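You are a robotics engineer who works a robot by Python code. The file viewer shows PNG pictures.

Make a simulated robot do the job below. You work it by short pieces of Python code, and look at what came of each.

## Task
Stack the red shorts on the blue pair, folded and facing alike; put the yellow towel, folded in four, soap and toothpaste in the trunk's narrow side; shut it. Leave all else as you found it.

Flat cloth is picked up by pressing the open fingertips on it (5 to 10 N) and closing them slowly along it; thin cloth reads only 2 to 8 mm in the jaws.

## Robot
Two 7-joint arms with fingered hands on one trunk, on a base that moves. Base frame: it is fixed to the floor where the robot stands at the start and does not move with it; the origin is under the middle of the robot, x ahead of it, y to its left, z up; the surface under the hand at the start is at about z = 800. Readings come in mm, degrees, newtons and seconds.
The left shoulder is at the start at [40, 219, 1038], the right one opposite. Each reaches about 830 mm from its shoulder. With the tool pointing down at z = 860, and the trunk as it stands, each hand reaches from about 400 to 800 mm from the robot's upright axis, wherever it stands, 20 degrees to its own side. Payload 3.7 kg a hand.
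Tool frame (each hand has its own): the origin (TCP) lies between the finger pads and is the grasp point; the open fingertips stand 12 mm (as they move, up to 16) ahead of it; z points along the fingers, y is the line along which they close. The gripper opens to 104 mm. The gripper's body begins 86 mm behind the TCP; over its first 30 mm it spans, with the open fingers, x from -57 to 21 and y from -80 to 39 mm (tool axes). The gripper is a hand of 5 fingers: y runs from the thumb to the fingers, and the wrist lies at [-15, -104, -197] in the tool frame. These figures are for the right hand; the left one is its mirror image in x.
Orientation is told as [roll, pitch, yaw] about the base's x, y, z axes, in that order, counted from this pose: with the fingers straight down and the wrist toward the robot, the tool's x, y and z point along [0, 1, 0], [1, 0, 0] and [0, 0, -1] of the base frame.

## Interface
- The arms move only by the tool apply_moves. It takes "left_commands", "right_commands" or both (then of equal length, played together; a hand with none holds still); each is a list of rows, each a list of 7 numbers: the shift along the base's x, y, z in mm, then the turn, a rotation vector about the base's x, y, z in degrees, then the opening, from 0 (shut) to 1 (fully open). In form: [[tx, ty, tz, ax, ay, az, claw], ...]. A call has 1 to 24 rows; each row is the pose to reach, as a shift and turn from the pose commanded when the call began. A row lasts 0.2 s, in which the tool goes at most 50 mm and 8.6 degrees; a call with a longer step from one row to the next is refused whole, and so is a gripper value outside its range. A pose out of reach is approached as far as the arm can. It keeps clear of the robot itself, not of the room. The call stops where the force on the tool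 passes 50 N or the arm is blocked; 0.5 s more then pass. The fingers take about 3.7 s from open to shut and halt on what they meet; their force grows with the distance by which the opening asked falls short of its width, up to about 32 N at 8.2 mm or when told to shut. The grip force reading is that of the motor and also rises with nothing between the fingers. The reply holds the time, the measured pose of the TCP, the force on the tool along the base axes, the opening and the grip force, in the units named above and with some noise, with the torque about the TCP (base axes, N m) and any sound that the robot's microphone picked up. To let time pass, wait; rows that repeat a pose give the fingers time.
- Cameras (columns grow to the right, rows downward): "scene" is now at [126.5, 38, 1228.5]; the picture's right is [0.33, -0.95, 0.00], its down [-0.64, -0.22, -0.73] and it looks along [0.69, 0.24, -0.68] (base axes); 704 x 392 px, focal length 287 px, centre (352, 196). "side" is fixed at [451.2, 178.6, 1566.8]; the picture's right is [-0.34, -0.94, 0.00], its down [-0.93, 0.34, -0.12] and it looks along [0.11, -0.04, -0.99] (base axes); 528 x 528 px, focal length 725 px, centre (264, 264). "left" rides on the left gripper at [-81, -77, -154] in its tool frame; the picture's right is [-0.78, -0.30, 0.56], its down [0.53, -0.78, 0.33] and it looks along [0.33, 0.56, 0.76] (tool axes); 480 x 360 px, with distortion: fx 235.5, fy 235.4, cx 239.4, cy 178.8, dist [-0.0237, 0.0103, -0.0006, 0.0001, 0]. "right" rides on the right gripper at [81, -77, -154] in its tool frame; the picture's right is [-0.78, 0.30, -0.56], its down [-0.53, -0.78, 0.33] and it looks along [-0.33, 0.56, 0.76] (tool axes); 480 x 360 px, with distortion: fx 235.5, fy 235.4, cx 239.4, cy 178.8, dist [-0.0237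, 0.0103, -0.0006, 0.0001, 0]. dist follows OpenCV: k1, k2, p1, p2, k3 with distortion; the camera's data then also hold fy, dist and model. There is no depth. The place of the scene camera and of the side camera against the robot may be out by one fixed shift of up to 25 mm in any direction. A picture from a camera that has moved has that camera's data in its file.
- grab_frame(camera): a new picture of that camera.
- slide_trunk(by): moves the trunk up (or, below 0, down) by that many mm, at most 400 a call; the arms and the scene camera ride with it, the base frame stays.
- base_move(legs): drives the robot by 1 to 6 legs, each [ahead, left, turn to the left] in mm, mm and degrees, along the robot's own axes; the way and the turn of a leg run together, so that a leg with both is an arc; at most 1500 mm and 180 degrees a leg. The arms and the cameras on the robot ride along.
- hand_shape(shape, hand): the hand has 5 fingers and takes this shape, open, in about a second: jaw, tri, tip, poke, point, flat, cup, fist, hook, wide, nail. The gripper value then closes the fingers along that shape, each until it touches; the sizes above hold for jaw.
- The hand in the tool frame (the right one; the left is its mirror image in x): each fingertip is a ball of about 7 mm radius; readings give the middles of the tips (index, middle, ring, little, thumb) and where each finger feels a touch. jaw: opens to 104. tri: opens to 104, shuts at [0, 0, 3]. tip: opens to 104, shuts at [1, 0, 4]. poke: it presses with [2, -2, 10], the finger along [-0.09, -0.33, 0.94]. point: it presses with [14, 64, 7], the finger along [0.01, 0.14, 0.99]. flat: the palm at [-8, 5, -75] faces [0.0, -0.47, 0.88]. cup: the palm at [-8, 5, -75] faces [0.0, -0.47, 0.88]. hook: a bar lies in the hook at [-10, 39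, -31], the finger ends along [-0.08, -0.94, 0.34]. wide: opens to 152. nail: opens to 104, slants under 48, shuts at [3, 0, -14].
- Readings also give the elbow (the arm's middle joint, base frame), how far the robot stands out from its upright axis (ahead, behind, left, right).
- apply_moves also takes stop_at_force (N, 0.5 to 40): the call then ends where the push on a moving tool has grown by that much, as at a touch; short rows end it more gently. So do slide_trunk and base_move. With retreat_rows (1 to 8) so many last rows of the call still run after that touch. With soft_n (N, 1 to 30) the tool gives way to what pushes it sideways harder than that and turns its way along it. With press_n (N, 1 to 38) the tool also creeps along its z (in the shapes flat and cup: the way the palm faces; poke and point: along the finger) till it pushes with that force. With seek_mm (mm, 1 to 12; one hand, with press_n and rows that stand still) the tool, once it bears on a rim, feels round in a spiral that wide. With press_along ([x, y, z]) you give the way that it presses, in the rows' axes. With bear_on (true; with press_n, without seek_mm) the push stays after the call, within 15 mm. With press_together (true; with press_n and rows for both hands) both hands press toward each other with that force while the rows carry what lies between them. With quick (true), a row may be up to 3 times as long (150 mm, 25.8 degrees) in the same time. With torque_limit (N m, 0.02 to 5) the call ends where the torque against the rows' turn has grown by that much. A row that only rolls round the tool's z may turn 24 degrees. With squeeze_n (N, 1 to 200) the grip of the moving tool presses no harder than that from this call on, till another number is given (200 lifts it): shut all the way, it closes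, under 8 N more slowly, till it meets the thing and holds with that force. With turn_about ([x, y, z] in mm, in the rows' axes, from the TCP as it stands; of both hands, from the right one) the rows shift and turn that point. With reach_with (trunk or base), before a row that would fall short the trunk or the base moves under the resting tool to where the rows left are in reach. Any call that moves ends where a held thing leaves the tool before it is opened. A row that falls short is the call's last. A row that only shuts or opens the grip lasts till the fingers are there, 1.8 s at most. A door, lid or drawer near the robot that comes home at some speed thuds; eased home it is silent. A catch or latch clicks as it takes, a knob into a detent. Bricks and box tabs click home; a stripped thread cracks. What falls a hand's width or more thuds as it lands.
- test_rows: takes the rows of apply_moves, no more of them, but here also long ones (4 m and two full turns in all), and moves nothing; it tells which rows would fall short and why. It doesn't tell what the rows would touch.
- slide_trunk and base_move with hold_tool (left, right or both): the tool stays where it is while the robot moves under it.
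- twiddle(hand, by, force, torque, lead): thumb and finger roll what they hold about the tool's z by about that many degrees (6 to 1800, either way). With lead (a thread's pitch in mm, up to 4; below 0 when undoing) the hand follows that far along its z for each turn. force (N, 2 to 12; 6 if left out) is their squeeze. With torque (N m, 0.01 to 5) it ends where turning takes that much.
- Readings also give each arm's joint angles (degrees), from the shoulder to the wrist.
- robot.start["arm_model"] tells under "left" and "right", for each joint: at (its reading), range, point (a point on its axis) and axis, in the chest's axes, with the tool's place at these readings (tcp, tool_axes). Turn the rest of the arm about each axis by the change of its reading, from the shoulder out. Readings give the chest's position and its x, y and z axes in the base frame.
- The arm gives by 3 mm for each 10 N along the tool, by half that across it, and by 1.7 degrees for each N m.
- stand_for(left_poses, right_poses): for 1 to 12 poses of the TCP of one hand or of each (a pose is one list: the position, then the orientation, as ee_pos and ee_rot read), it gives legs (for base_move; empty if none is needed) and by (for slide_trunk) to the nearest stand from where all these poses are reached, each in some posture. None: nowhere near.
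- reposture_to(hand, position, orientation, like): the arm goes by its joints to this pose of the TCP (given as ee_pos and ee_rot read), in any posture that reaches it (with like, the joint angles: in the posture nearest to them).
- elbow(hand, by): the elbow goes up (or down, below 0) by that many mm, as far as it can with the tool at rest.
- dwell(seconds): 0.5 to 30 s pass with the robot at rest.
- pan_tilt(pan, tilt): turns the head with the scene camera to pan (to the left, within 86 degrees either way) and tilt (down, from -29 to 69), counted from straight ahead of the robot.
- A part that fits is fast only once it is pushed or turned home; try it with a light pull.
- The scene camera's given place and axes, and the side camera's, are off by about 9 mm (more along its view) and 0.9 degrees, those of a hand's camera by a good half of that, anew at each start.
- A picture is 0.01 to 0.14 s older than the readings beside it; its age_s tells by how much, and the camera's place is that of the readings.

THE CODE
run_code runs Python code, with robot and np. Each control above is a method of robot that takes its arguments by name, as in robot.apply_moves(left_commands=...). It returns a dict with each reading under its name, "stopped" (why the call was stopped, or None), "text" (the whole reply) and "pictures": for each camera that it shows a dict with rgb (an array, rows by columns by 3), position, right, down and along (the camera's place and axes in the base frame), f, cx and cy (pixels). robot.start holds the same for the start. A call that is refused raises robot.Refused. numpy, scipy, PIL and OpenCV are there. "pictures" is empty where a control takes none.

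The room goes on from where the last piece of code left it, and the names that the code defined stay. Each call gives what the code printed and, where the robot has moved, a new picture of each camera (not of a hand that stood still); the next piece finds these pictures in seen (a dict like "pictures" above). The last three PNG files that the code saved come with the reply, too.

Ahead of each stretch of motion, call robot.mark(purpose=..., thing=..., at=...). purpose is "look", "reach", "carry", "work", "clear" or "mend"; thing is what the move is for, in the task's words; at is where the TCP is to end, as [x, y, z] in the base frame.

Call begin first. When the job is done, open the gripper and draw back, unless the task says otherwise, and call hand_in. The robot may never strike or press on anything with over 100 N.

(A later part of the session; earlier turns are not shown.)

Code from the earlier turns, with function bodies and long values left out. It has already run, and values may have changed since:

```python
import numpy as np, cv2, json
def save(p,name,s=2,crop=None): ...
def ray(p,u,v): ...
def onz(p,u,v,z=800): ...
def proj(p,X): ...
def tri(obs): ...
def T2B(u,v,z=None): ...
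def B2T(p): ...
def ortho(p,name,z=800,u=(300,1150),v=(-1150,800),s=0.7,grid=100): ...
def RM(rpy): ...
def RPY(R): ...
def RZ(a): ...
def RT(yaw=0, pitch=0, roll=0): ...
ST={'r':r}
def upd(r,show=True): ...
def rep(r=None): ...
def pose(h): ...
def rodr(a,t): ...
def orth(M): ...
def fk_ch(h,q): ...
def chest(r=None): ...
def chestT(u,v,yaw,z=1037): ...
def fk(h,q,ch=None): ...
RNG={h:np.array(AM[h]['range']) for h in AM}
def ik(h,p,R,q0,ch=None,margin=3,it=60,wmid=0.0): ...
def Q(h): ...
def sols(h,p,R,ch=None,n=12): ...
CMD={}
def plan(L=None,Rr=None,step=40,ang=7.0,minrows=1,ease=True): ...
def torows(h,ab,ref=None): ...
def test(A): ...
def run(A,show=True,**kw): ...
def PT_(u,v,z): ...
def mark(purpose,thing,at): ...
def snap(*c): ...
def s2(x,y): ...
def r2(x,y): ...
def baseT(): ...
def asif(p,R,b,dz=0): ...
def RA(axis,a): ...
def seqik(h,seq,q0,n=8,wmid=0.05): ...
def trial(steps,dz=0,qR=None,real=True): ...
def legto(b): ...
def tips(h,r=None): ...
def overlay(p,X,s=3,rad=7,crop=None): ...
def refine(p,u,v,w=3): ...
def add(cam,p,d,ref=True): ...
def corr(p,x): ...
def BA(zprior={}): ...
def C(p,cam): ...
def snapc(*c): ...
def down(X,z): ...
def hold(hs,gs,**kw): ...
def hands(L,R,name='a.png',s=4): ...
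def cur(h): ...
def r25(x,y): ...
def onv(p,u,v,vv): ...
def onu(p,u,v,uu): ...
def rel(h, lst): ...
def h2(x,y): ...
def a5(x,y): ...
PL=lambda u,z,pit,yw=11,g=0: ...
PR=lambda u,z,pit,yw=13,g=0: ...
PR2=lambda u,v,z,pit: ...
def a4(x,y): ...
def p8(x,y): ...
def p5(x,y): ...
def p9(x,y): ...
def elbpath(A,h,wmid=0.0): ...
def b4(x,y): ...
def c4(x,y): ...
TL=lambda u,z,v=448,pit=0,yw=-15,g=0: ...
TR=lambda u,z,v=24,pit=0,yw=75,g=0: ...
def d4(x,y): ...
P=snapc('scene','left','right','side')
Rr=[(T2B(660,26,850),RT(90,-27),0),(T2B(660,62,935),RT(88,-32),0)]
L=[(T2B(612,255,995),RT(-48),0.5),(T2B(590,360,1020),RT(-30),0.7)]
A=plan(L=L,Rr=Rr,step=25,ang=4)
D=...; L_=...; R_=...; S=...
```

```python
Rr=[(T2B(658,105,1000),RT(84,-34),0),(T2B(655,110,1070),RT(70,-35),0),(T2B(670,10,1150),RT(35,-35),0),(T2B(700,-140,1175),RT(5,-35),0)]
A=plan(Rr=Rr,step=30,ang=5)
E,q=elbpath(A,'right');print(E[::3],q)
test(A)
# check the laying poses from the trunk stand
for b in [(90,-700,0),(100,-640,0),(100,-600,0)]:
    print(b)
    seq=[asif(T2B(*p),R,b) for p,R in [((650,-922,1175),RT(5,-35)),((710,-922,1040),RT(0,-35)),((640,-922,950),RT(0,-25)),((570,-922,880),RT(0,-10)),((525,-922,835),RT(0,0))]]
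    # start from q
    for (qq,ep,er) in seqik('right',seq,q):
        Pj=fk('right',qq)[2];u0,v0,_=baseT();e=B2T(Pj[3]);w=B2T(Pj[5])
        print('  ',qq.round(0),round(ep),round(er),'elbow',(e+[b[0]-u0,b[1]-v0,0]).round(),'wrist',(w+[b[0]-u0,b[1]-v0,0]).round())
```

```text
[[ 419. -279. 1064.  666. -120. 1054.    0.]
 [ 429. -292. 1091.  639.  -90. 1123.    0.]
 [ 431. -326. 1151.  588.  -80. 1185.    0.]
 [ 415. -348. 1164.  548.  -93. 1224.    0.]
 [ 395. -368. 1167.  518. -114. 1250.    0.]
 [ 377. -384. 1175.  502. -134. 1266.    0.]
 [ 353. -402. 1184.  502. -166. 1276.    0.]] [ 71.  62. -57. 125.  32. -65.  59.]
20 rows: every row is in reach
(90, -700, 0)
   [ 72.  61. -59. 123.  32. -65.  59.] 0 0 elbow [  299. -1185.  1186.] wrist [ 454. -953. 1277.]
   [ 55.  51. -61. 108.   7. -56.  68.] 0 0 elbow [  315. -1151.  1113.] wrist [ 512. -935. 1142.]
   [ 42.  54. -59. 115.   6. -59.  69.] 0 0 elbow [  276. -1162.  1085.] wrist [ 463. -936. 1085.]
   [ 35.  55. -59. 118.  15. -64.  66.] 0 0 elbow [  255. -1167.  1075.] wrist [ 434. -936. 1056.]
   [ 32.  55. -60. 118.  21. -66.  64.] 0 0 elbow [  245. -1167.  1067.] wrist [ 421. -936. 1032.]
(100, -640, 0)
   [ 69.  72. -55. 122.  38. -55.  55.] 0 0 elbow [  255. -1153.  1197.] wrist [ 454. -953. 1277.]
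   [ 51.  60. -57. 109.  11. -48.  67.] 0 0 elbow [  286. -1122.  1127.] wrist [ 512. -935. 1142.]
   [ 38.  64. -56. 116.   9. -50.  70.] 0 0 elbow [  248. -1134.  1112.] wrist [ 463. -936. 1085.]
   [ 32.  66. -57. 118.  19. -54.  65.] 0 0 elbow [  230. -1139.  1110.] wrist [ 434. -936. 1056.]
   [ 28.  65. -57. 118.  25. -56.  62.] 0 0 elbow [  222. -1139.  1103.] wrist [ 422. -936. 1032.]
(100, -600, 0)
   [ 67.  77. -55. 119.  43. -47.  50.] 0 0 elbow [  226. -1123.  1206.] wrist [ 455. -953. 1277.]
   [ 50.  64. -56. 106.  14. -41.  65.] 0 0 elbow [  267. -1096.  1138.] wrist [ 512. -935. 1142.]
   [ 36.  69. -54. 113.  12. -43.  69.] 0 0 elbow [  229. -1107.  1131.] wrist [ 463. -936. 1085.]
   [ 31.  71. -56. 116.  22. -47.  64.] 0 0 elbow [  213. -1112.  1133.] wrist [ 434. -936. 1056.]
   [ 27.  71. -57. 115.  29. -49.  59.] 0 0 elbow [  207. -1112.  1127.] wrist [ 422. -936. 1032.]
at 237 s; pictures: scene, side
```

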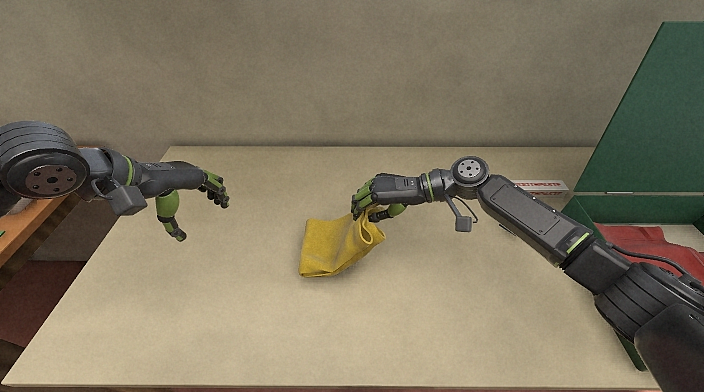

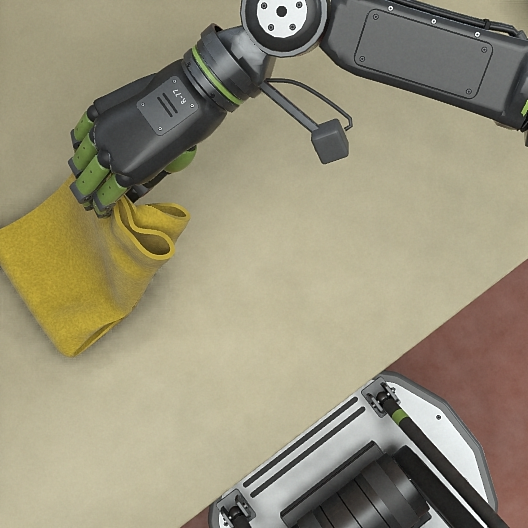

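```python
Rr=[(T2B(658,105,1000),RT(84,-34),0),(T2B(655,108,1070),RT(70,-35),0),(T2B(675,-20,1150),RT(35,-35),0),(T2B(705,-195,1175),RT(2,-35),0)]
A=plan(Rr=Rr,step=28,ang=4.5)
if test(A):
    mark('carry','yellow towel',Rr[-1][0])
    run(A)
    S,L_,R_,D=snapc('scene','left','right','side')
    save(S,'a.png',2); save(R_,'b.png',2)
```

```text
23 rows: every row is in reach
t 242.1 stopped None base [117.2, 124.7, 17.1] chestz 1227.3
  left T [ 590.3  357.4 1020.1] rpyT [  0.    0.2 -30. ] F_T [-0.3 -0.   0.1] w 70.8 gf 0.0 q [ 76.  76. -76. 120.  77. -56.  16.] elb [ 280.  610. 1209.]
  right T [ 705.3 -196.3 1175.3] rpyT [  0.1 -34.7   1.7] F_T [ 0.5  0.  -0.4] w 6.9 gf 32.2 q [ 68.  69. -53. 122.  36. -60.  56.] elb [ 314. -421. 1190.]
at 244 s; pictures: scene, right, side, a.png, b.png
```

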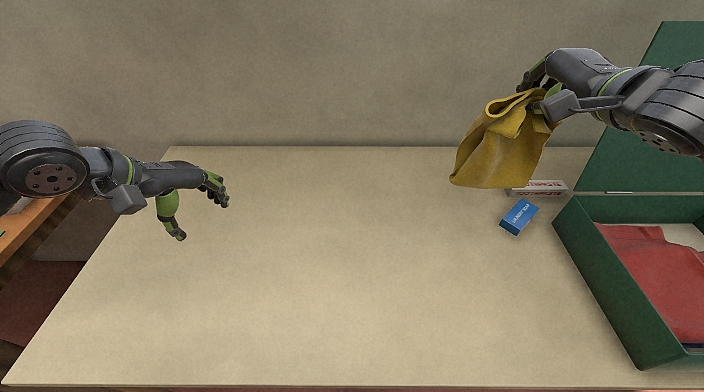

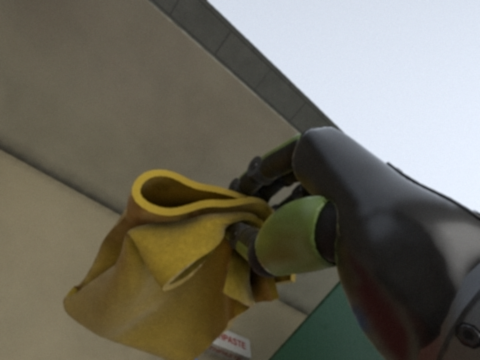

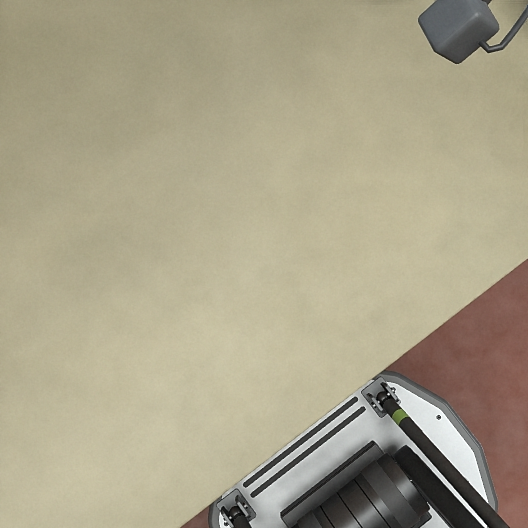

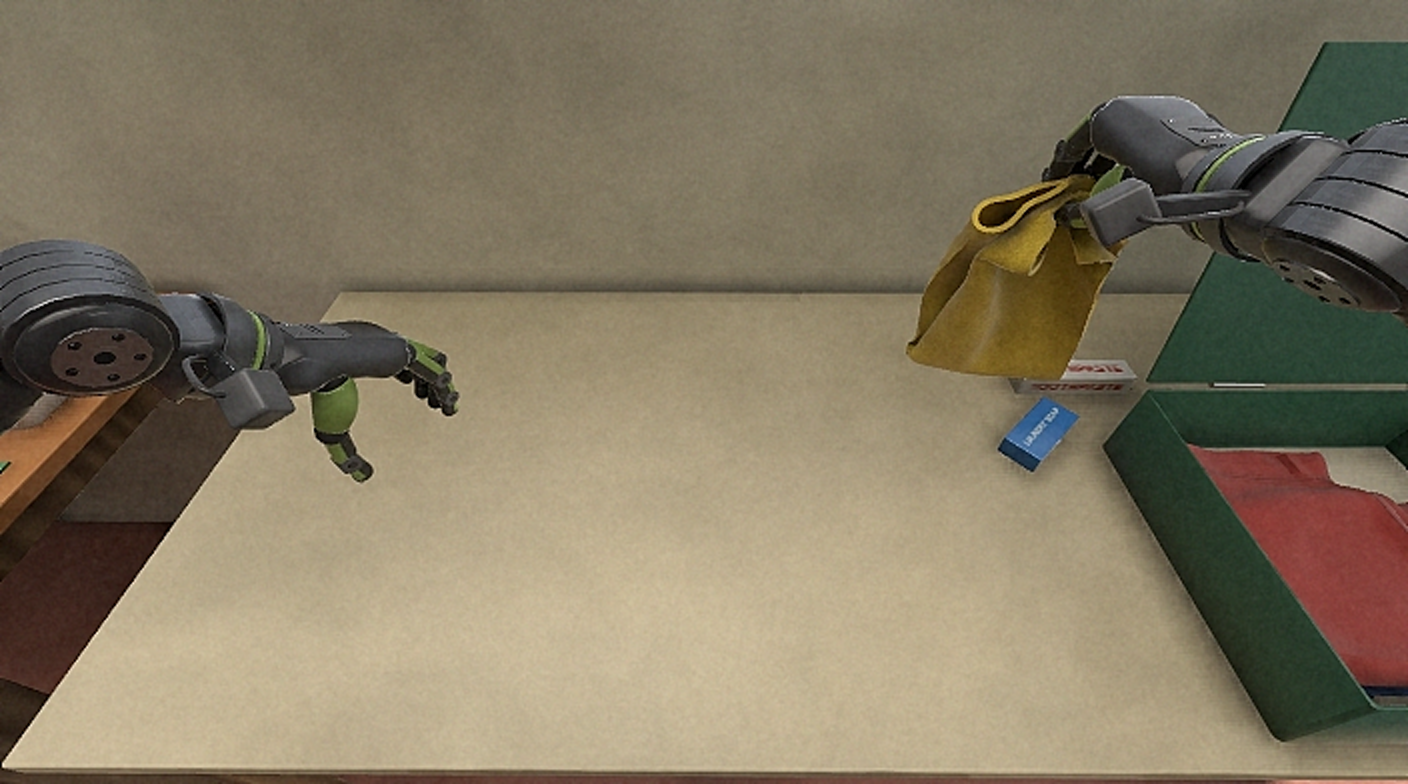

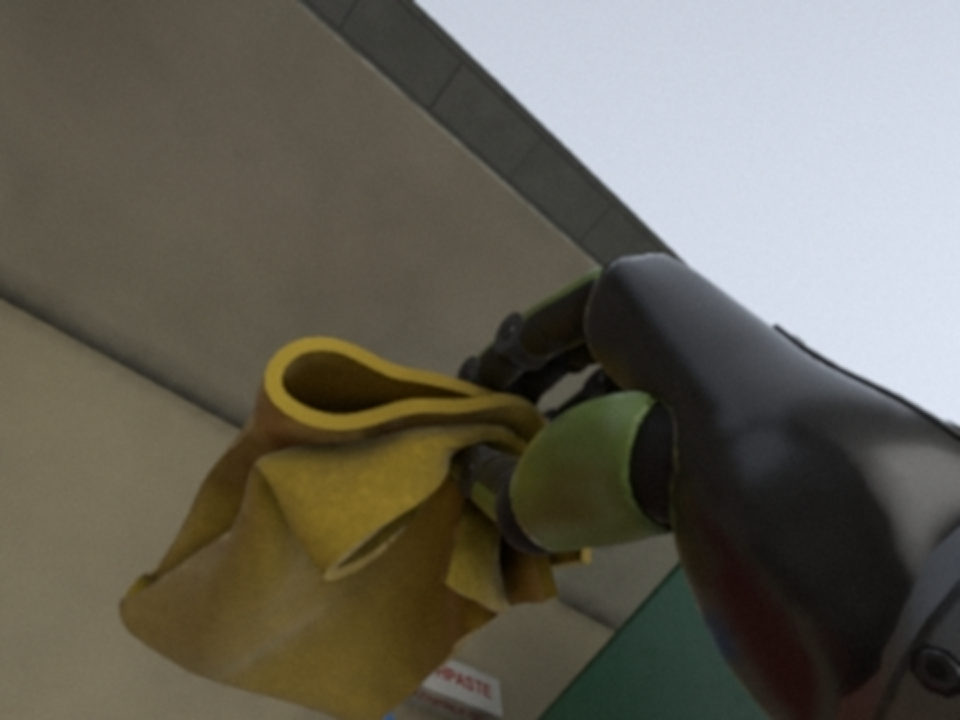

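```python
S2,R2=snapc('scene','right')
save(S2,'a.png',7,crop=(440,60,590,200)); save(R2,'b.png',4,crop=(50,150,320,360))
save(S2,'c.png',10,crop=(490,170,590,245))
print(ST['r']['right_fingertips'], ST['r'].get('right_touch'), [k for k in ST['r'] if k.startswith('right')])
for nm,(a,b) in {'botleft':((908/2,350/2),(122/2,610/2)),'pinch':((1065/2,212/2),(455/2,455/2)),'corner':((1030/2,275/2),(328/2,578/2)),'loop':((975/2,215/2),(268/2,385/2))}.items():
    print(nm,tri([(S,*a),(R_,*b)]))
```

```text
[[13.7, 11.6, 4.1], [-9.8, 15.6, 4.5], [-28.7, 10.7, 1.6], [-43.3, 9.4, -11.9], [-1.7, -6.5, 1.5]] None ['right_ee_pos', 'right_ee_rot', 'right_force', 'right_moment', 'right_grip_width', 'right_gripper_force', 'right_shape', 'right_fingertips', 'right_joint angles', 'right_elbow', "right joints allow a turn about the tool's z of"]
botleft (array([ 726.6,   89.2, 1000.8]), [1.8, 4.2])
pinch (array([ 677.7,   28.7, 1197.6]), [1.2, 3.4])
corner (array([ 681.1,   30.3, 1140.2]), [0.5, 1.5])
loop (array([ 692.2,   81.2, 1173.3]), [2.1, 5.7])
at 244 s; pictures: a.png, b.png, c.png
```

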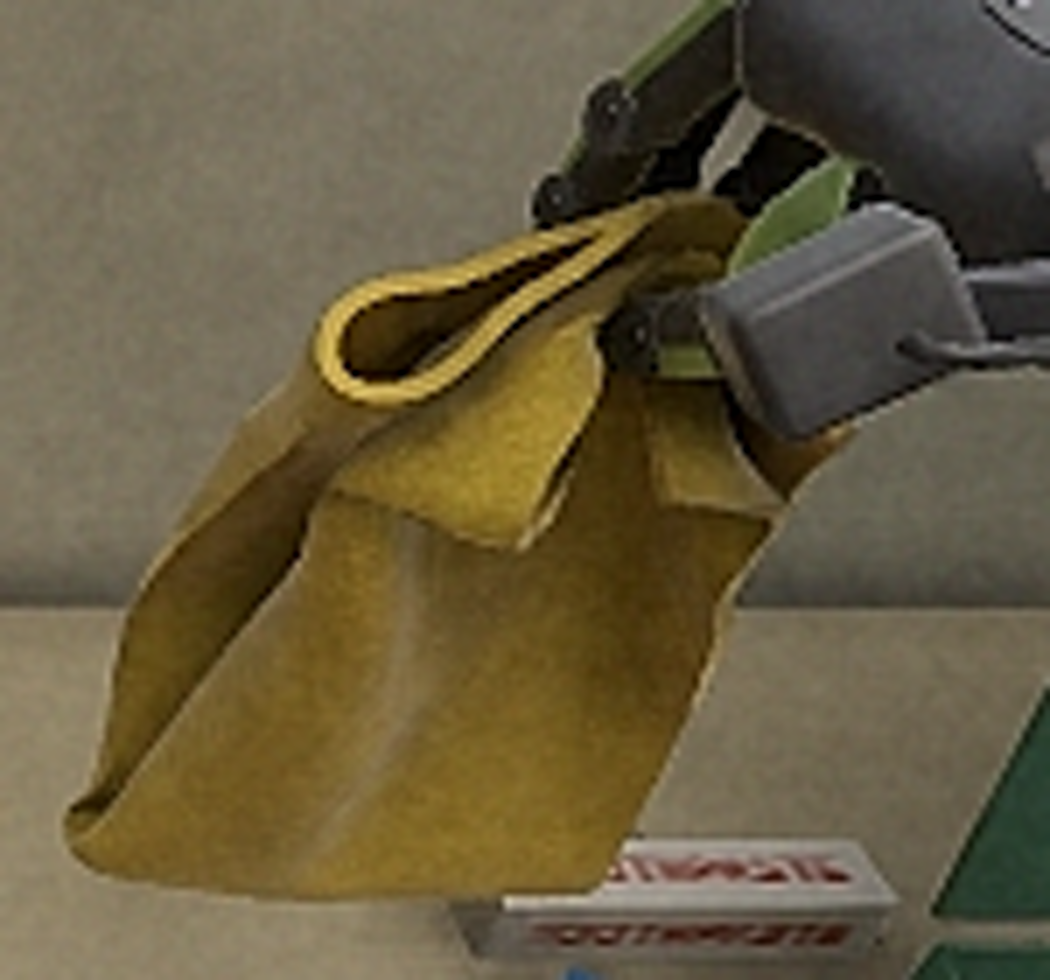

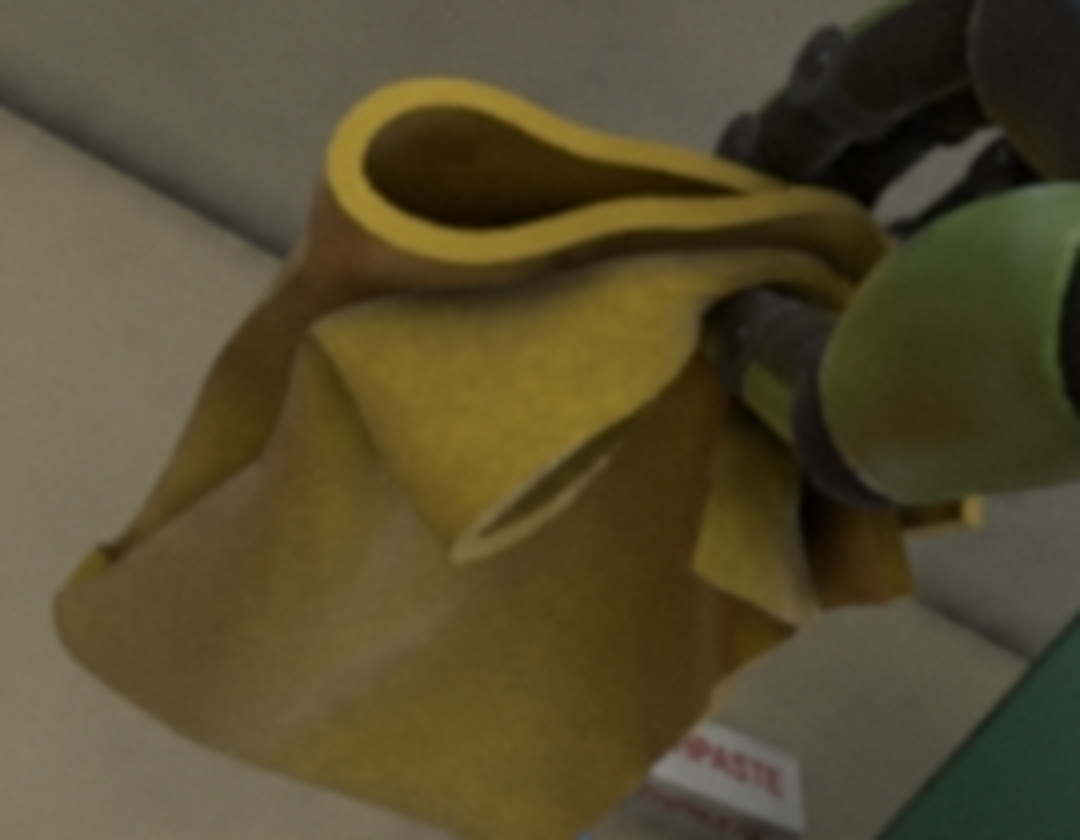

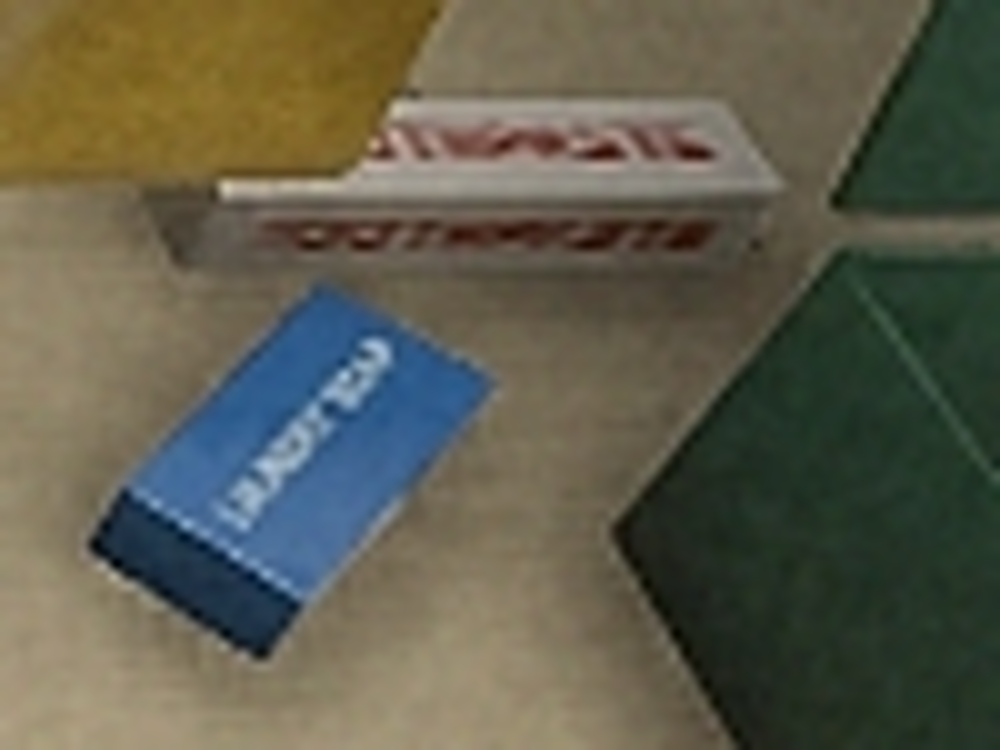

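```python
c=lambda X,Y:(490+X/10-0.5,170+Y/10-0.5)
print(onz(S2,*c(88,545),801),onz(S2,*c(262,660),801))
for z in (828,833,838):
    print(z,[np.round(onz(S2,*c(*p),z)) for p in [(320,285),(497,382),(303,600),(130,488)]])
print('paste bottom',[np.round(onz(S2,*c(*p),801)) for p in [(183,266),(735,268),(140,195)]])
for z in (833,838,843):
    print(z,[np.round(onz(S2,*c(*p),z)) for p in [(218,190),(785,187),(720,100)]])
print('trunk corner',onz(S2,*c(612,530),801),onz(S2,*c(835,250),909))
```

```text
[808.5 -66.7 801. ] [ 782.5 -108.   801. ]
828 [array([ 898., -120.,  828.]), array([ 874., -162.,  828.]), array([ 781., -107.,  828.]), array([806., -68., 828.])]
833 [array([ 892., -118.,  833.]), array([ 869., -159.,  833.]), array([ 776., -105.,  833.]), array([801., -66., 833.])]
838 [array([ 887., -115.,  838.]), array([ 863., -157.,  838.]), array([ 772., -102.,  838.]), array([796., -64., 838.])]
paste bottom [array([925., -96., 801.]), array([ 972., -248.,  801.]), array([952., -86., 801.])]
833 [array([923., -94., 833.]), array([ 973., -246.,  833.]), array([1007., -235.,  833.])]
838 [array([917., -91., 838.]), array([ 966., -242.,  838.]), array([1000., -231.,  838.])]
843 [array([911., -89., 843.]), array([ 960., -239.,  843.]), array([ 993., -228.,  843.])]
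trunk corner [ 855.9 -199.8  801. ] [ 855.3 -199.1  909. ]
at 244 s; pictures: none, as the robot has not moved
```

```python
T_=lambda X:np.round(B2T(X),0)
print('soap bottom',T_(onz(S2,*c(88,545),801)),T_(onz(S2,*c(262,660),801)))
for z in (826,):
    so=np.array([B2T(onz(S2,*c(*p),z)) for p in [(320,285),(497,382),(303,600),(130,488)]]);print(so.round(),so.mean(0))
    d=(so[0]+so[1]-so[2]-so[3])/2;print('soap long',np.linalg.norm(d),np.degrees(np.arctan2(d[1],d[0])),'wide',np.linalg.norm((so[0]+so[3]-so[1]-so[2])/2))
print('paste bottom',[T_(onz(S2,*c(*p),801)) for p in [(183,266),(735,268),(140,195)]])
print('paste top',[T_(onz(S2,*c(*p),832)) for p in [(218,190),(785,187),(720,100)]])
print('trunk corner',T_(onz(S2,*c(612,530),801)),T_(onz(S2,*c(835,250),909)))
print('towel bottom', T_(tri([(S,454,175),(R_,61,305)])[0]))
```

```text
soap bottom [ 754. -299.  801.] [ 717. -331.  801.]
[[ 826. -378.  826.]
 [ 791. -411.  826.]
 [ 718. -331.  826.]
 [ 753. -300.  826.]] [ 772. -355.  826.]
soap long 107.50141255874802 -47.11296634503703 wide 47.725977220463726
paste bottom [array([ 857., -361.,  801.]), array([ 858., -520.,  801.]), array([ 886., -359.,  801.])]
paste top [array([ 857., -359.,  832.]), array([ 860., -519.,  832.]), array([ 896., -518.,  832.])]
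trunk corner [ 761. -440.  801.] [ 760. -439.  909.]
towel bottom [ 721. -126. 1001.]
at 244 s; pictures: none, as the robot has not moved
```

```python
def wristT(h,p,R):
    s=1 if h=='right' else -1
    return B2T(p+R@np.array([-15*s,-104,-197])).round(), B2T(p+R@np.array([81*s,-77,-154])).round()
print(wristT('left',T2B(875,-388,821),RT(0,0,25)),wristT('left',T2B(875,-388,821),RT(0,0,-25)))
def chk(h,b,dz,lst,q0=None):
    u0,v0,_=baseT();seq=[asif(T2B(*p),R,b,dz) for p,R in lst]
    for (p,R),(qq,ep,er) in zip(lst,seqik(h,seq,Q(h) if q0 is None else q0)):
        Pj=fk(h,qq)[2];off=np.array([b[0]-u0,b[1]-v0,dz])
        print('  ',h[0],p,qq.round(0),round(ep),round(er),'elb',(B2T(Pj[3])+off).round(),'wr',(B2T(Pj[5])+off).round())
    return qq
```

```text
(array([ 771., -458., 1006.]), array([ 798., -526.,  926.])) (array([ 771., -291.,  993.]), array([ 798., -396.,  995.]))
at 244 s; pictures: none, as the robot has not moved
```

```python
lay=[((710,-922,1040),RT(0,-35)),((640,-922,950),RT(0,-25)),((570,-922,880),RT(0,-10)),((525,-922,835),RT(0,0))]
soap=[((560,-800,1000),RT(10,0)),((740,-400,960),RT(43,-5)),((772,-355,815),RT(43,-5)),((740,-400,960),RT(43,-5)),((640,-922,980),RT(0,0)),((660,-922,840),RT(0,0))]
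paste=[((760,-300,950),RT(0,-10,-25)),((875,-388,821),RT(0,-10,-25)),((760,-340,960),RT(0,-10,-25)),((580,-600,1000),RT(-30,0,-25)),((560,-900,980),RT(-45,0,-20)),((560,-900,850),RT(-45,0,-20))]
for b,dz in [((150,-520,0),0),((150,-520,0),-100),((180,-540,0),-80),((150,-480,0),-60)]:
    print(b,dz)
    q=chk('right',b,0,lay); chk('right',b,dz,soap,q); chk('left',b,dz,paste)
```

```text
(150, -520, 0) 0
   r (710, -922, 1040) [ 43.  81. -54. 109.  13. -28.  73.] 0 0 elb [  246. -1049.  1187.] wr [ 513. -936. 1142.]
   r (640, -922, 950) [ 28.  86. -54. 114.   4. -28.  84.] 0 0 elb [  221. -1054.  1200.] wr [ 463. -936. 1085.]
   r (570, -922, 880) [ 22.  88. -57. 116.  17. -29.  74.] 0 0 elb [  213. -1055.  1207.] wr [ 434. -936. 1056.]
   r (525, -922, 835) [ 17.  87. -57. 115.  27. -31.  64.] 0 0 elb [  213. -1055.  1200.] wr [ 422. -936. 1032.]
   r (560, -800, 1000) [ 40.  77. -42. 132.  57. -68.  44.] 0 0 elb [  260. -1044.  1171.] wr [ 461. -832. 1197.]
   r (740, -400, 960) [ 70.   2. -71.  65.  52. -56.  18.] 0 0 elb [ 492. -730. 1123.] wr [ 661. -492. 1147.]
   r (772, -355, 815) [ 64. -20. -81.  15.  72. -29.  -9.] 14 1 elb [ 455. -610. 1104.] wr [ 685. -458. 1004.]
   r (740, -400, 960) [ 74.   3. -79.  65.  57. -52.  21.] 0 0 elb [ 498. -735. 1142.] wr [ 661. -492. 1147.]
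   r (640, -922, 980) [ 61.  79. -66. 106.  65. -54.  32.] 0 0 elb [  266. -1046.  1196.] wr [ 537. -936. 1177.]
   r (660, -922, 840) [ 45.  68. -66.  91.  51. -39.  35.] 0 0 elb [  295. -1025.  1135.] wr [ 557. -936. 1037.]
   l (760, -300, 950) [ 57.  52. -66.  89.  60. -35.  45.] 0 0 elb [ 370.  -60. 1123.] wr [ 626. -201. 1102.]
   l (875, -388, 821) [ 60.   9. -55.  20.  87. -24. -11.] 0 0 elb [ 468. -266. 1078.] wr [ 741. -289.  973.]
   l (760, -340, 960) [ 53.  47. -58.  91.  52. -43.  49.] 0 0 elb [ 381.  -81. 1100.] wr [ 626. -241. 1112.]
   l (580, -600, 1000) [ 62.  23. -69. 109.  55. -65.  57.] 0 0 elb [ 458. -190. 1097.] wr [ 538. -462. 1172.]
   l (560, -900, 980) [ 84. -20. -99.  49.  75. -46.  55.] 133 18 elb [ 480. -426. 1192.] wr [ 602. -689. 1147.]
   l (560, -900, 850) [ 64. -20. -99.  38.  62. -41.  48.] 171 20 elb [ 451. -426. 1097.] wr [ 595. -663. 1000.]
(150, -520, 0) -100
   r (710, -922, 1040) [ 43.  81. -54. 109.  13. -28.  73.] 0 0 elb [  246. -1049.  1187.] wr [ 513. -936. 1142.]
   r (640, -922, 950) [ 28.  86. -54. 114.   4. -28.  84.] 0 0 elb [  221. -1054.  1200.] wr [ 463. -936. 1085.]
   r (570, -922, 880) [ 22.  88. -57. 116.  17. -29.  74.] 0 0 elb [  213. -1055.  1207.] wr [ 434. -936. 1056.]
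   r (525, -922, 835) [ 17.  87. -57. 115.  27. -31.  64.] 0 0 elb [  213. -1055.  1200.] wr [ 422. -936. 1032.]
   r (560, -800, 1000) [ 57.  74. -36. 130.  72. -84.  40.] 0 0 elb [  286. -1039.  1085.] wr [ 461. -832. 1197.]
   r (740, -400, 960) [ 83.   3. -75.  67.  64. -61.  21.] 0 0 elb [ 508. -737. 1096.] wr [ 661. -492. 1147.]
   r (772, -355, 815) [ 72. -13. -77.  35.  62. -43.   6.] 0 0 elb [ 482. -648. 1036.] wr [ 693. -447. 1002.]
   r (740, -400, 960) [ 83.   3. -75.  67.  64. -61.  21.] 0 0 elb [ 508. -736. 1095.] wr [ 661. -492. 1147.]
   r (640, -922, 980) [ 80.  79. -69. 106.  74. -68.  28.] 0 0 elb [  271. -1046.  1120.] wr [ 537. -936. 1177.]
   r (660, -922, 840) [ 60.  74. -70. 100.  61. -49.  33.] 0 0 elb [  286. -1039.  1080.] wr [ 557. -936. 1037.]
   l (760, -300, 950) [ 69.  55. -64.  93.  67. -47.  45.] 0 0 elb [ 377.  -51. 1064.] wr [ 626. -201. 1102.]
   l (875, -388, 821) [ 64.  22. -63.  49.  66. -33.  26.] 0 0 elb [ 464. -197. 1004.] wr [ 741. -289.  973.]
   l (760, -340, 960) [ 64.  48. -56.  95.  60. -54.  50.] 0 0 elb [ 396.  -74. 1042.] wr [ 626. -241. 1112.]
   l (580, -600, 1000) [ 79.  24. -69. 109.  68. -69.  62.] 0 0 elb [ 484. -189. 1080.] wr [ 538. -462. 1172.]
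   l (560, -900, 980) [ 101.  -20. -100.   50.   91.  -45.   57.] 127 19 elb [ 477. -427. 1181.] wr [ 602. -692. 1168.]
   l (560, -900, 850) [ 72. -20. -90.  54.  64. -47.  48.] 80 7 elb [ 468. -427. 1039.] wr [ 562. -703. 1009.]
(180, -540, 0) -80
   r (710, -922, 1040) [ 41.  85. -55. 117.   6. -32.  82.] 0 0 elb [  260. -1073.  1201.] wr [ 513. -936. 1142.]
   r (640, -922, 950) [ 28.  90. -58. 122.  -5. -32.  94.] 0 0 elb [  241. -1076.  1215.] wr [ 463. -936. 1085.]
   r (570, -922, 880) [ 20.  91. -60. 123.   7. -32.  85.] 0 0 elb [  236. -1076.  1221.] wr [ 434. -936. 1056.]
   r (525, -922, 835) [ 15.  90. -59. 122.  16. -33.  76.] 0 0 elb [  237. -1076.  1213.] wr [ 422. -936. 1032.]
   r (560, -800, 1000) [ 51.  75. -34. 138.  69. -84.  47.] 0 0 elb [  306. -1062.  1101.] wr [ 461. -832. 1197.]
   r (740, -400, 960) [ 81.   3. -77.  73.  59. -61.  29.] 0 0 elb [ 537. -754. 1104.] wr [ 661. -492. 1147.]
   r (772, -355, 815) [ 69. -12. -80.  42.  55. -43.  16.] 0 0 elb [ 508. -671. 1040.] wr [ 693. -447. 1002.]
   r (740, -400, 960) [ 81.   3. -76.  73.  58. -62.  28.] 0 0 elb [ 536. -753. 1101.] wr [ 661. -492. 1147.]
   r (640, -922, 980) [ 76.  83. -69. 115.  71. -66.  35.] 0 0 elb [  279. -1071.  1140.] wr [ 537. -936. 1177.]
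   r (660, -922, 840) [ 55.  77. -71. 107.  54. -48.  42.] 0 0 elb [  300. -1063.  1101.] wr [ 557. -936. 1037.]
   l (760, -300, 950) [ 64.  61. -65.  99.  67. -43.  46.] 0 0 elb [ 375.  -50. 1084.] wr [ 626. -201. 1102.]
   l (875, -388, 821) [ 60.  29. -64.  59.  62. -32.  32.] 0 0 elb [ 471. -181. 1011.] wr [ 741. -289.  973.]
   l (760, -340, 960) [ 59.  55. -55. 102.  59. -51.  51.] 0 0 elb [ 394.  -70. 1057.] wr [ 626. -241. 1112.]
   l (580, -600, 1000) [ 75.  28. -68. 118.  65. -69.  65.] 0 0 elb [ 501. -186. 1081.] wr [ 538. -463. 1172.]
   l (560, -900, 980) [ 101.  -20. -101.   61.   87.  -43.   62.] 76 11 elb [ 507. -446. 1201.] wr [ 584. -728. 1166.]
   l (560, -900, 850) [ 58. -20. -75.  57.  43. -59.  45.] 90 11 elb [ 472. -446. 1000.] wr [ 579. -719. 1006.]
(150, -480, 0) -60
   r (710, -922, 1040) [ 43.  84. -55. 104.  17. -20.  71.] 0 0 elb [  235. -1012.  1198.] wr [ 513. -936. 1142.]
   r (640, -922, 950) [ 28.  89. -56. 109.   2. -19.  88.] 0 0 elb [  213. -1015.  1214.] wr [ 464. -936. 1085.]
   r (570, -922, 880) [ 21.  91. -57. 111.  21. -21.  71.] 0 0 elb [  206. -1016.  1222.] wr [ 435. -936. 1056.]
   r (525, -922, 835) [ 16.  90. -57. 110.  34. -23.  59.] 0 0 elb [  208. -1016.  1216.] wr [ 422. -936. 1032.]
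   r (560, -800, 1000) [ 38.  83. -28. 128.  72. -70.  34.] 0 0 elb [  237. -1012.  1140.] wr [ 461. -832. 1197.]
   r (740, -400, 960) [ 75.   9. -69.  73.  58. -62.  18.] 0 0 elb [ 499. -729. 1091.] wr [ 662. -492. 1147.]
   r (772, -355, 815) [ 66.  -6. -74.  41.  58. -42.   4.] 0 0 elb [ 480. -643. 1045.] wr [ 693. -447. 1002.]
   r (740, -400, 960) [ 76.  10. -72.  73.  59. -61.  19.] 0 0 elb [ 500. -732. 1098.] wr [ 662. -492. 1147.]
   r (640, -922, 980) [ 67.  82. -63. 101.  75. -60.  21.] 0 0 elb [  254. -1010.  1151.] wr [ 537. -936. 1177.]
   r (660, -922, 840) [ 51.  74. -65.  92.  64. -42.  24.] 0 0 elb [ 279. -998. 1107.] wr [ 557. -936. 1037.]
   l (760, -300, 950) [ 64.  50. -65.  94.  57. -45.  53.] 0 0 elb [ 390.  -29. 1081.] wr [ 626. -201. 1102.]
   l (875, -388, 821) [ 62.  15. -64.  41.  64. -28.  26.] 0 0 elb [ 469. -196. 1030.] wr [ 742. -289.  973.]
   l (760, -340, 960) [ 60.  43. -58.  96.  51. -53.  55.] 0 0 elb [ 406.  -55. 1057.] wr [ 626. -241. 1112.]
   l (580, -600, 1000) [ 74.  17. -71. 105.  60. -68.  63.] 0 0 elb [ 489. -186. 1088.] wr [ 538. -462. 1172.]
   l (560, -900, 980) [  95.  -20. -102.   45.   84.  -45.   63.] 200 27 elb [ 481. -386. 1191.] wr [ 627. -640. 1163.]
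   l (560, -900, 850) [  75.  -20. -105.   43.   70.  -42.   59.] 209 25 elb [ 471. -386. 1088.] wr [ 609. -630. 1002.]
at 244 s; pictures: none, as the robot has not moved
```

```python
b=(155,-480,0)
leg=legto(b);print(leg)
mark('carry','yellow towel',T2B(712,-761,1175))
r=robot.base_move(legs=[leg]);ST['r']=r;CMD.clear();rep();print(baseT())
S,L_,R_=snapc('scene','left','right')
save(S,'a.png',2); save(R_,'b.png',2); save(L_,'c.png',2)
```

```text
[5.624340183586365, -565.2553210678301, -0.20000000000000284]
t 248.0 stopped None base [290.4, -413.2, 16.8] chestz 1227.3
  left T [ 597.3 -206.4 1019.4] rpyT [ -0.1   0.2 -30.2] F_T [-0.1  0.1  0. ] w 70.8 gf 0.0 q [ 76.  76. -76. 120.  77. -56.  16.] elb [ 288.   45. 1209.]
  right T [ 710.9 -760.3 1175.7] rpyT [ -0.  -34.8   1.8] F_T [0.6 0.6 0. ] w 5.7 gf 31.3 q [ 68.  69. -53. 122.  36. -60.  56.] elb [ 319. -986. 1190.]
(np.float64(157.74051841553126), np.float64(-479.7752899535359), np.float64(-0.09999999999999787))
at 250 s; pictures: scene, right, left, side, a.png, b.png, c.png
```

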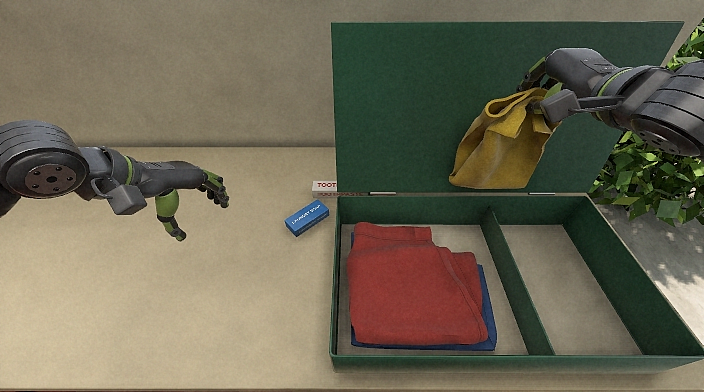

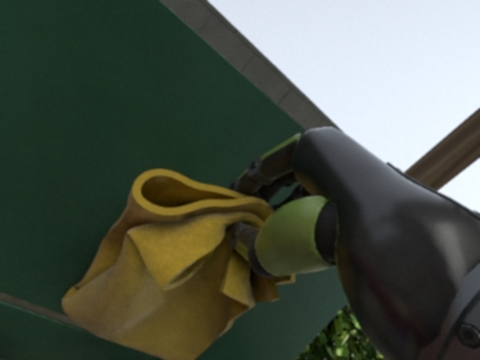

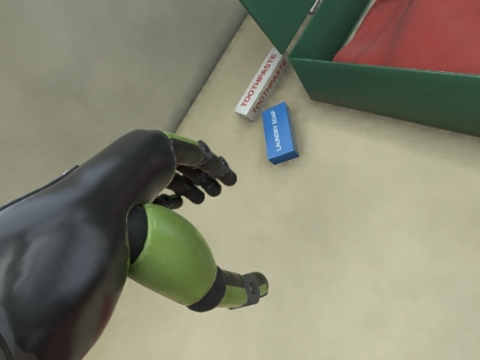

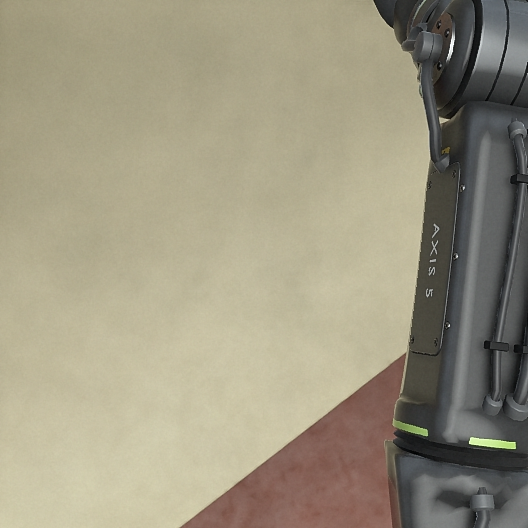

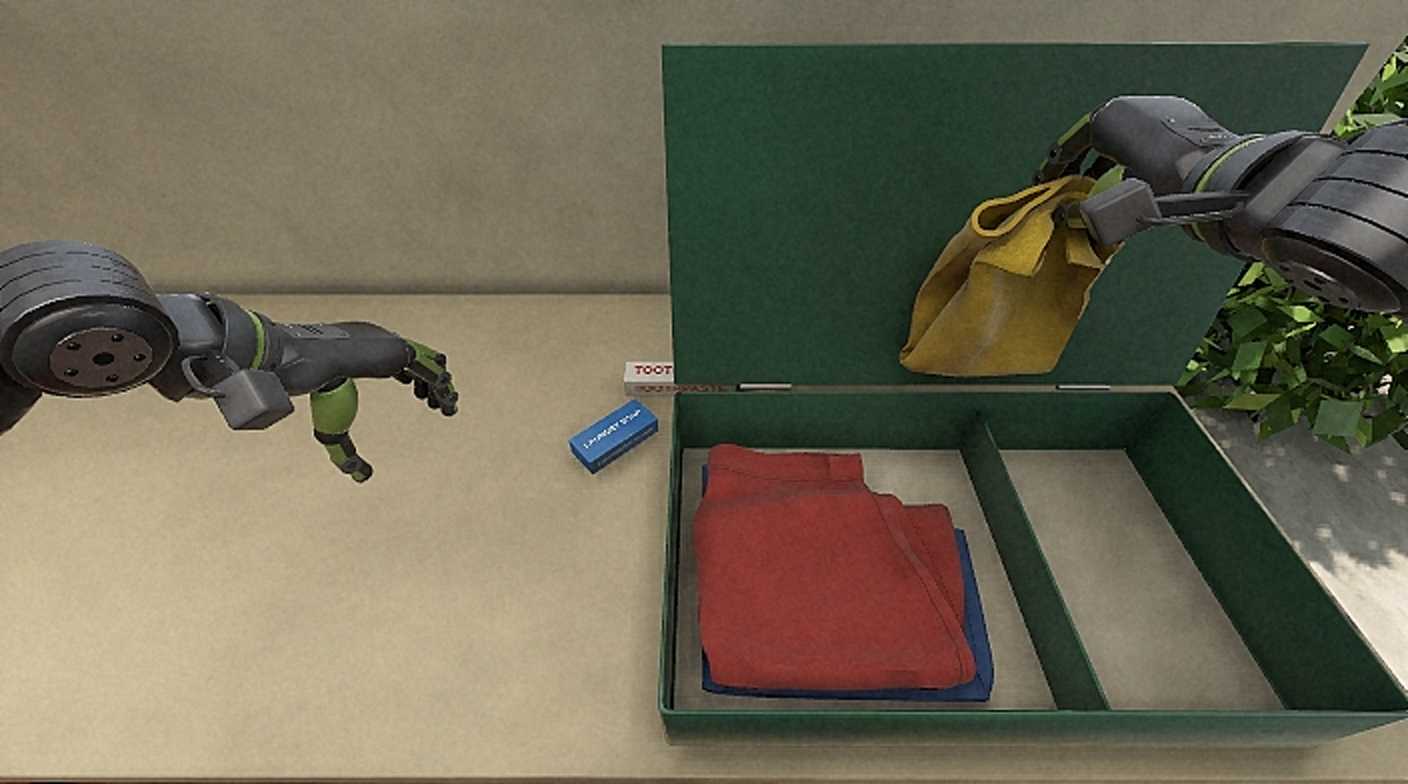

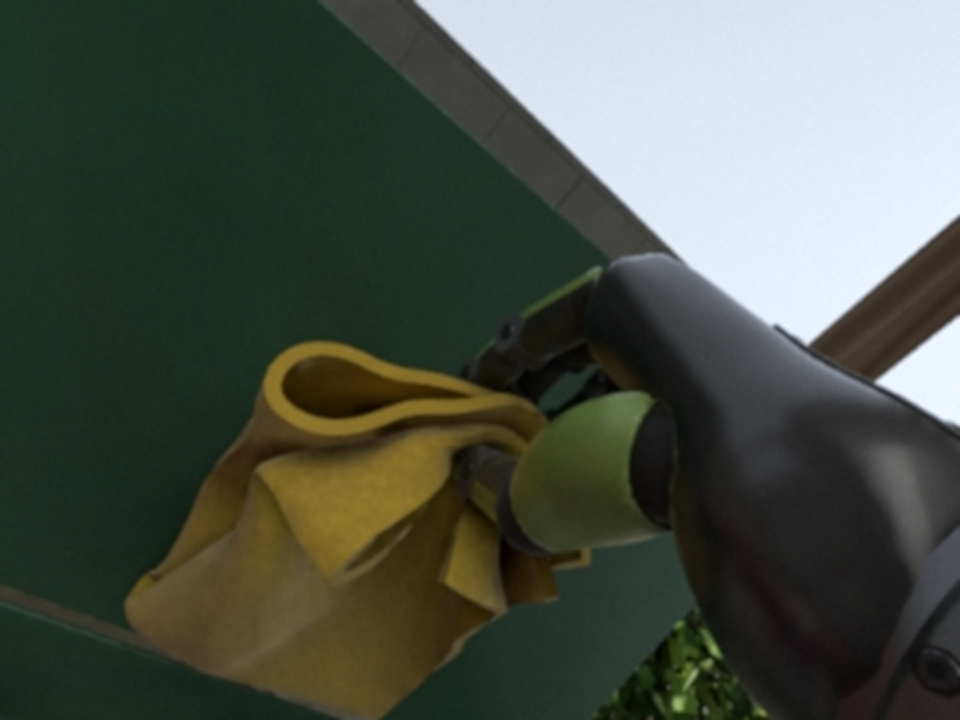

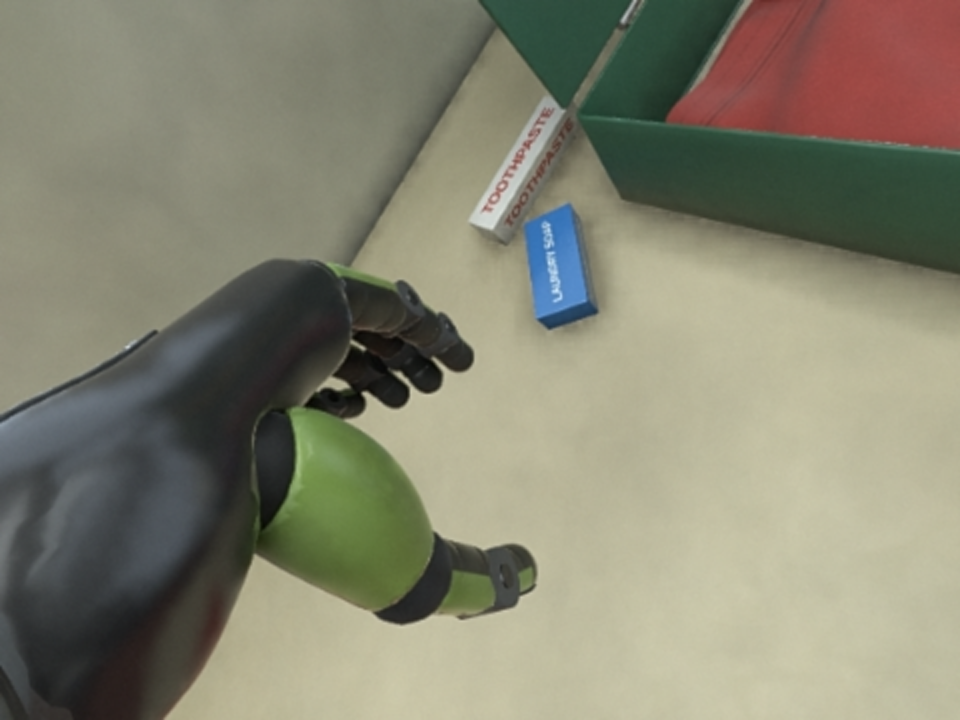

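```python
print('floor back-left',T_(onz(S,*h2(1000,449),804)),'back-right',T_(onz(S,*h2(1126,448),804)),'front-left',T_(onz(S,*h2(1111,708),804)),'front-right',T_(onz(S,*h2(1283,708),804)))
print('rim back-right',T_(onz(S,*h2(1172,392),909)),'front',T_(onz(S,*h2(1200,711),909)),'front-left',T_(onz(S,*h2(662,711),909)),'back-left',T_(onz(S,*h2(675,392),909)))
print('div top',T_(onz(S,*h2(982,418),880)),T_(onz(S,*h2(1111,708),880)))
for nm,(a,b) in {'botleft':((900,357),(125,610)),'botright':((1048,372),(378,718)),'pinch':((1062,212),(455,455)),'corner':((1030,277),(335,582)),'corner2':((1072,263),(443,582)),'loop':((972,215),(264,390))}.items():
    X,e=tri([(S,*h2(*a)),(R_,*h2(*b))]);print(nm,T_(X),e)
for u in (715,730,745): print(u,T_(onu(S,*h2(902,360),u)),T_(onu(S,*h2(1048,372),u)),T_(onu(S,*h2(960,376),u)))
```

```text
floor back-left [ 756. -867.  804.] back-right [  759. -1034.   804.] front-left [ 446. -865.  804.] front-right [  448. -1028.   804.]
rim back-right [  761. -1034.   909.] front [ 417. -867.  909.] front-left [ 413. -448.  909.] back-left [ 757. -442.  909.]
div top [ 744. -813.  880.] [ 426. -817.  880.]
botleft [ 742. -693.  977.] [1.8, 4.0]
botright [ 745. -862.  956.] [0.4, 0.6]
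pinch [ 671. -740. 1193.] [1.0, 2.6]
corner [ 670. -739. 1135.] [0.3, 0.8]
corner2 [ 688. -779. 1137.] [0.5, 1.1]
loop [ 693. -689. 1171.] [2.9, 7.7]
715 [ 486. -859. 1002.] [  441. -1007.   986.] [ 467. -922.  979.]
730 [ 499. -870.  988.] [  452. -1024.   971.] [ 479. -935.  965.]
745 [ 511. -881.  974.] [  463. -1040.   957.] [ 490. -948.  950.]
at 250 s; pictures: none, as the robot has not moved
```

```python
Rr=[(T2B(700,-870,1165),RT(1,-35),0),(T2B(695,-908,1120),RT(1,-35),0),(T2B(695,-908,1040),RT(1,-35),0)]
A=plan(Rr=Rr,step=22,ang=4)
E,q=elbpath(A,'right');print(E[[0,-1]],q)
if test(A):
    mark('carry','yellow towel',Rr[-1][0])
    run(A)
    S,R_=snapc('scene','right')
    save(S,'a.png',4,crop=(450,120,704,380)); save(R_,'b.png',2)
```

```text
[[  313.  -990.  1191.   512.  -792.  1278.     0.]
 [  225. -1013.  1213.   497.  -926.  1142.     0.]] [ 49.  88. -64. 109.   8. -20.  81.]
13 rows: every row is in reach
t 253.4 stopped None base [290.4, -413.3, 16.8] chestz 1227.2
  left T [ 597.6 -208.5 1020.3] rpyT [ -0.    0.2 -30.2] F_T [-0.2  0.2  0. ] w 70.8 gf 0.1 q [ 76.  76. -76. 120.  77. -56.  16.] elb [ 288.   45. 1209.]
  right T [ 694.6 -910.  1039.4] rpyT [ -0.2 -35.1   1. ] F_T [ 0.5  0.3 -0.3] w 5.7 gf 31.9 q [ 46.  88. -62. 109.   7. -20.  82.] elb [  223. -1012.  1214.]
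at 254 s; pictures: scene, right, side, a.png, b.png
```

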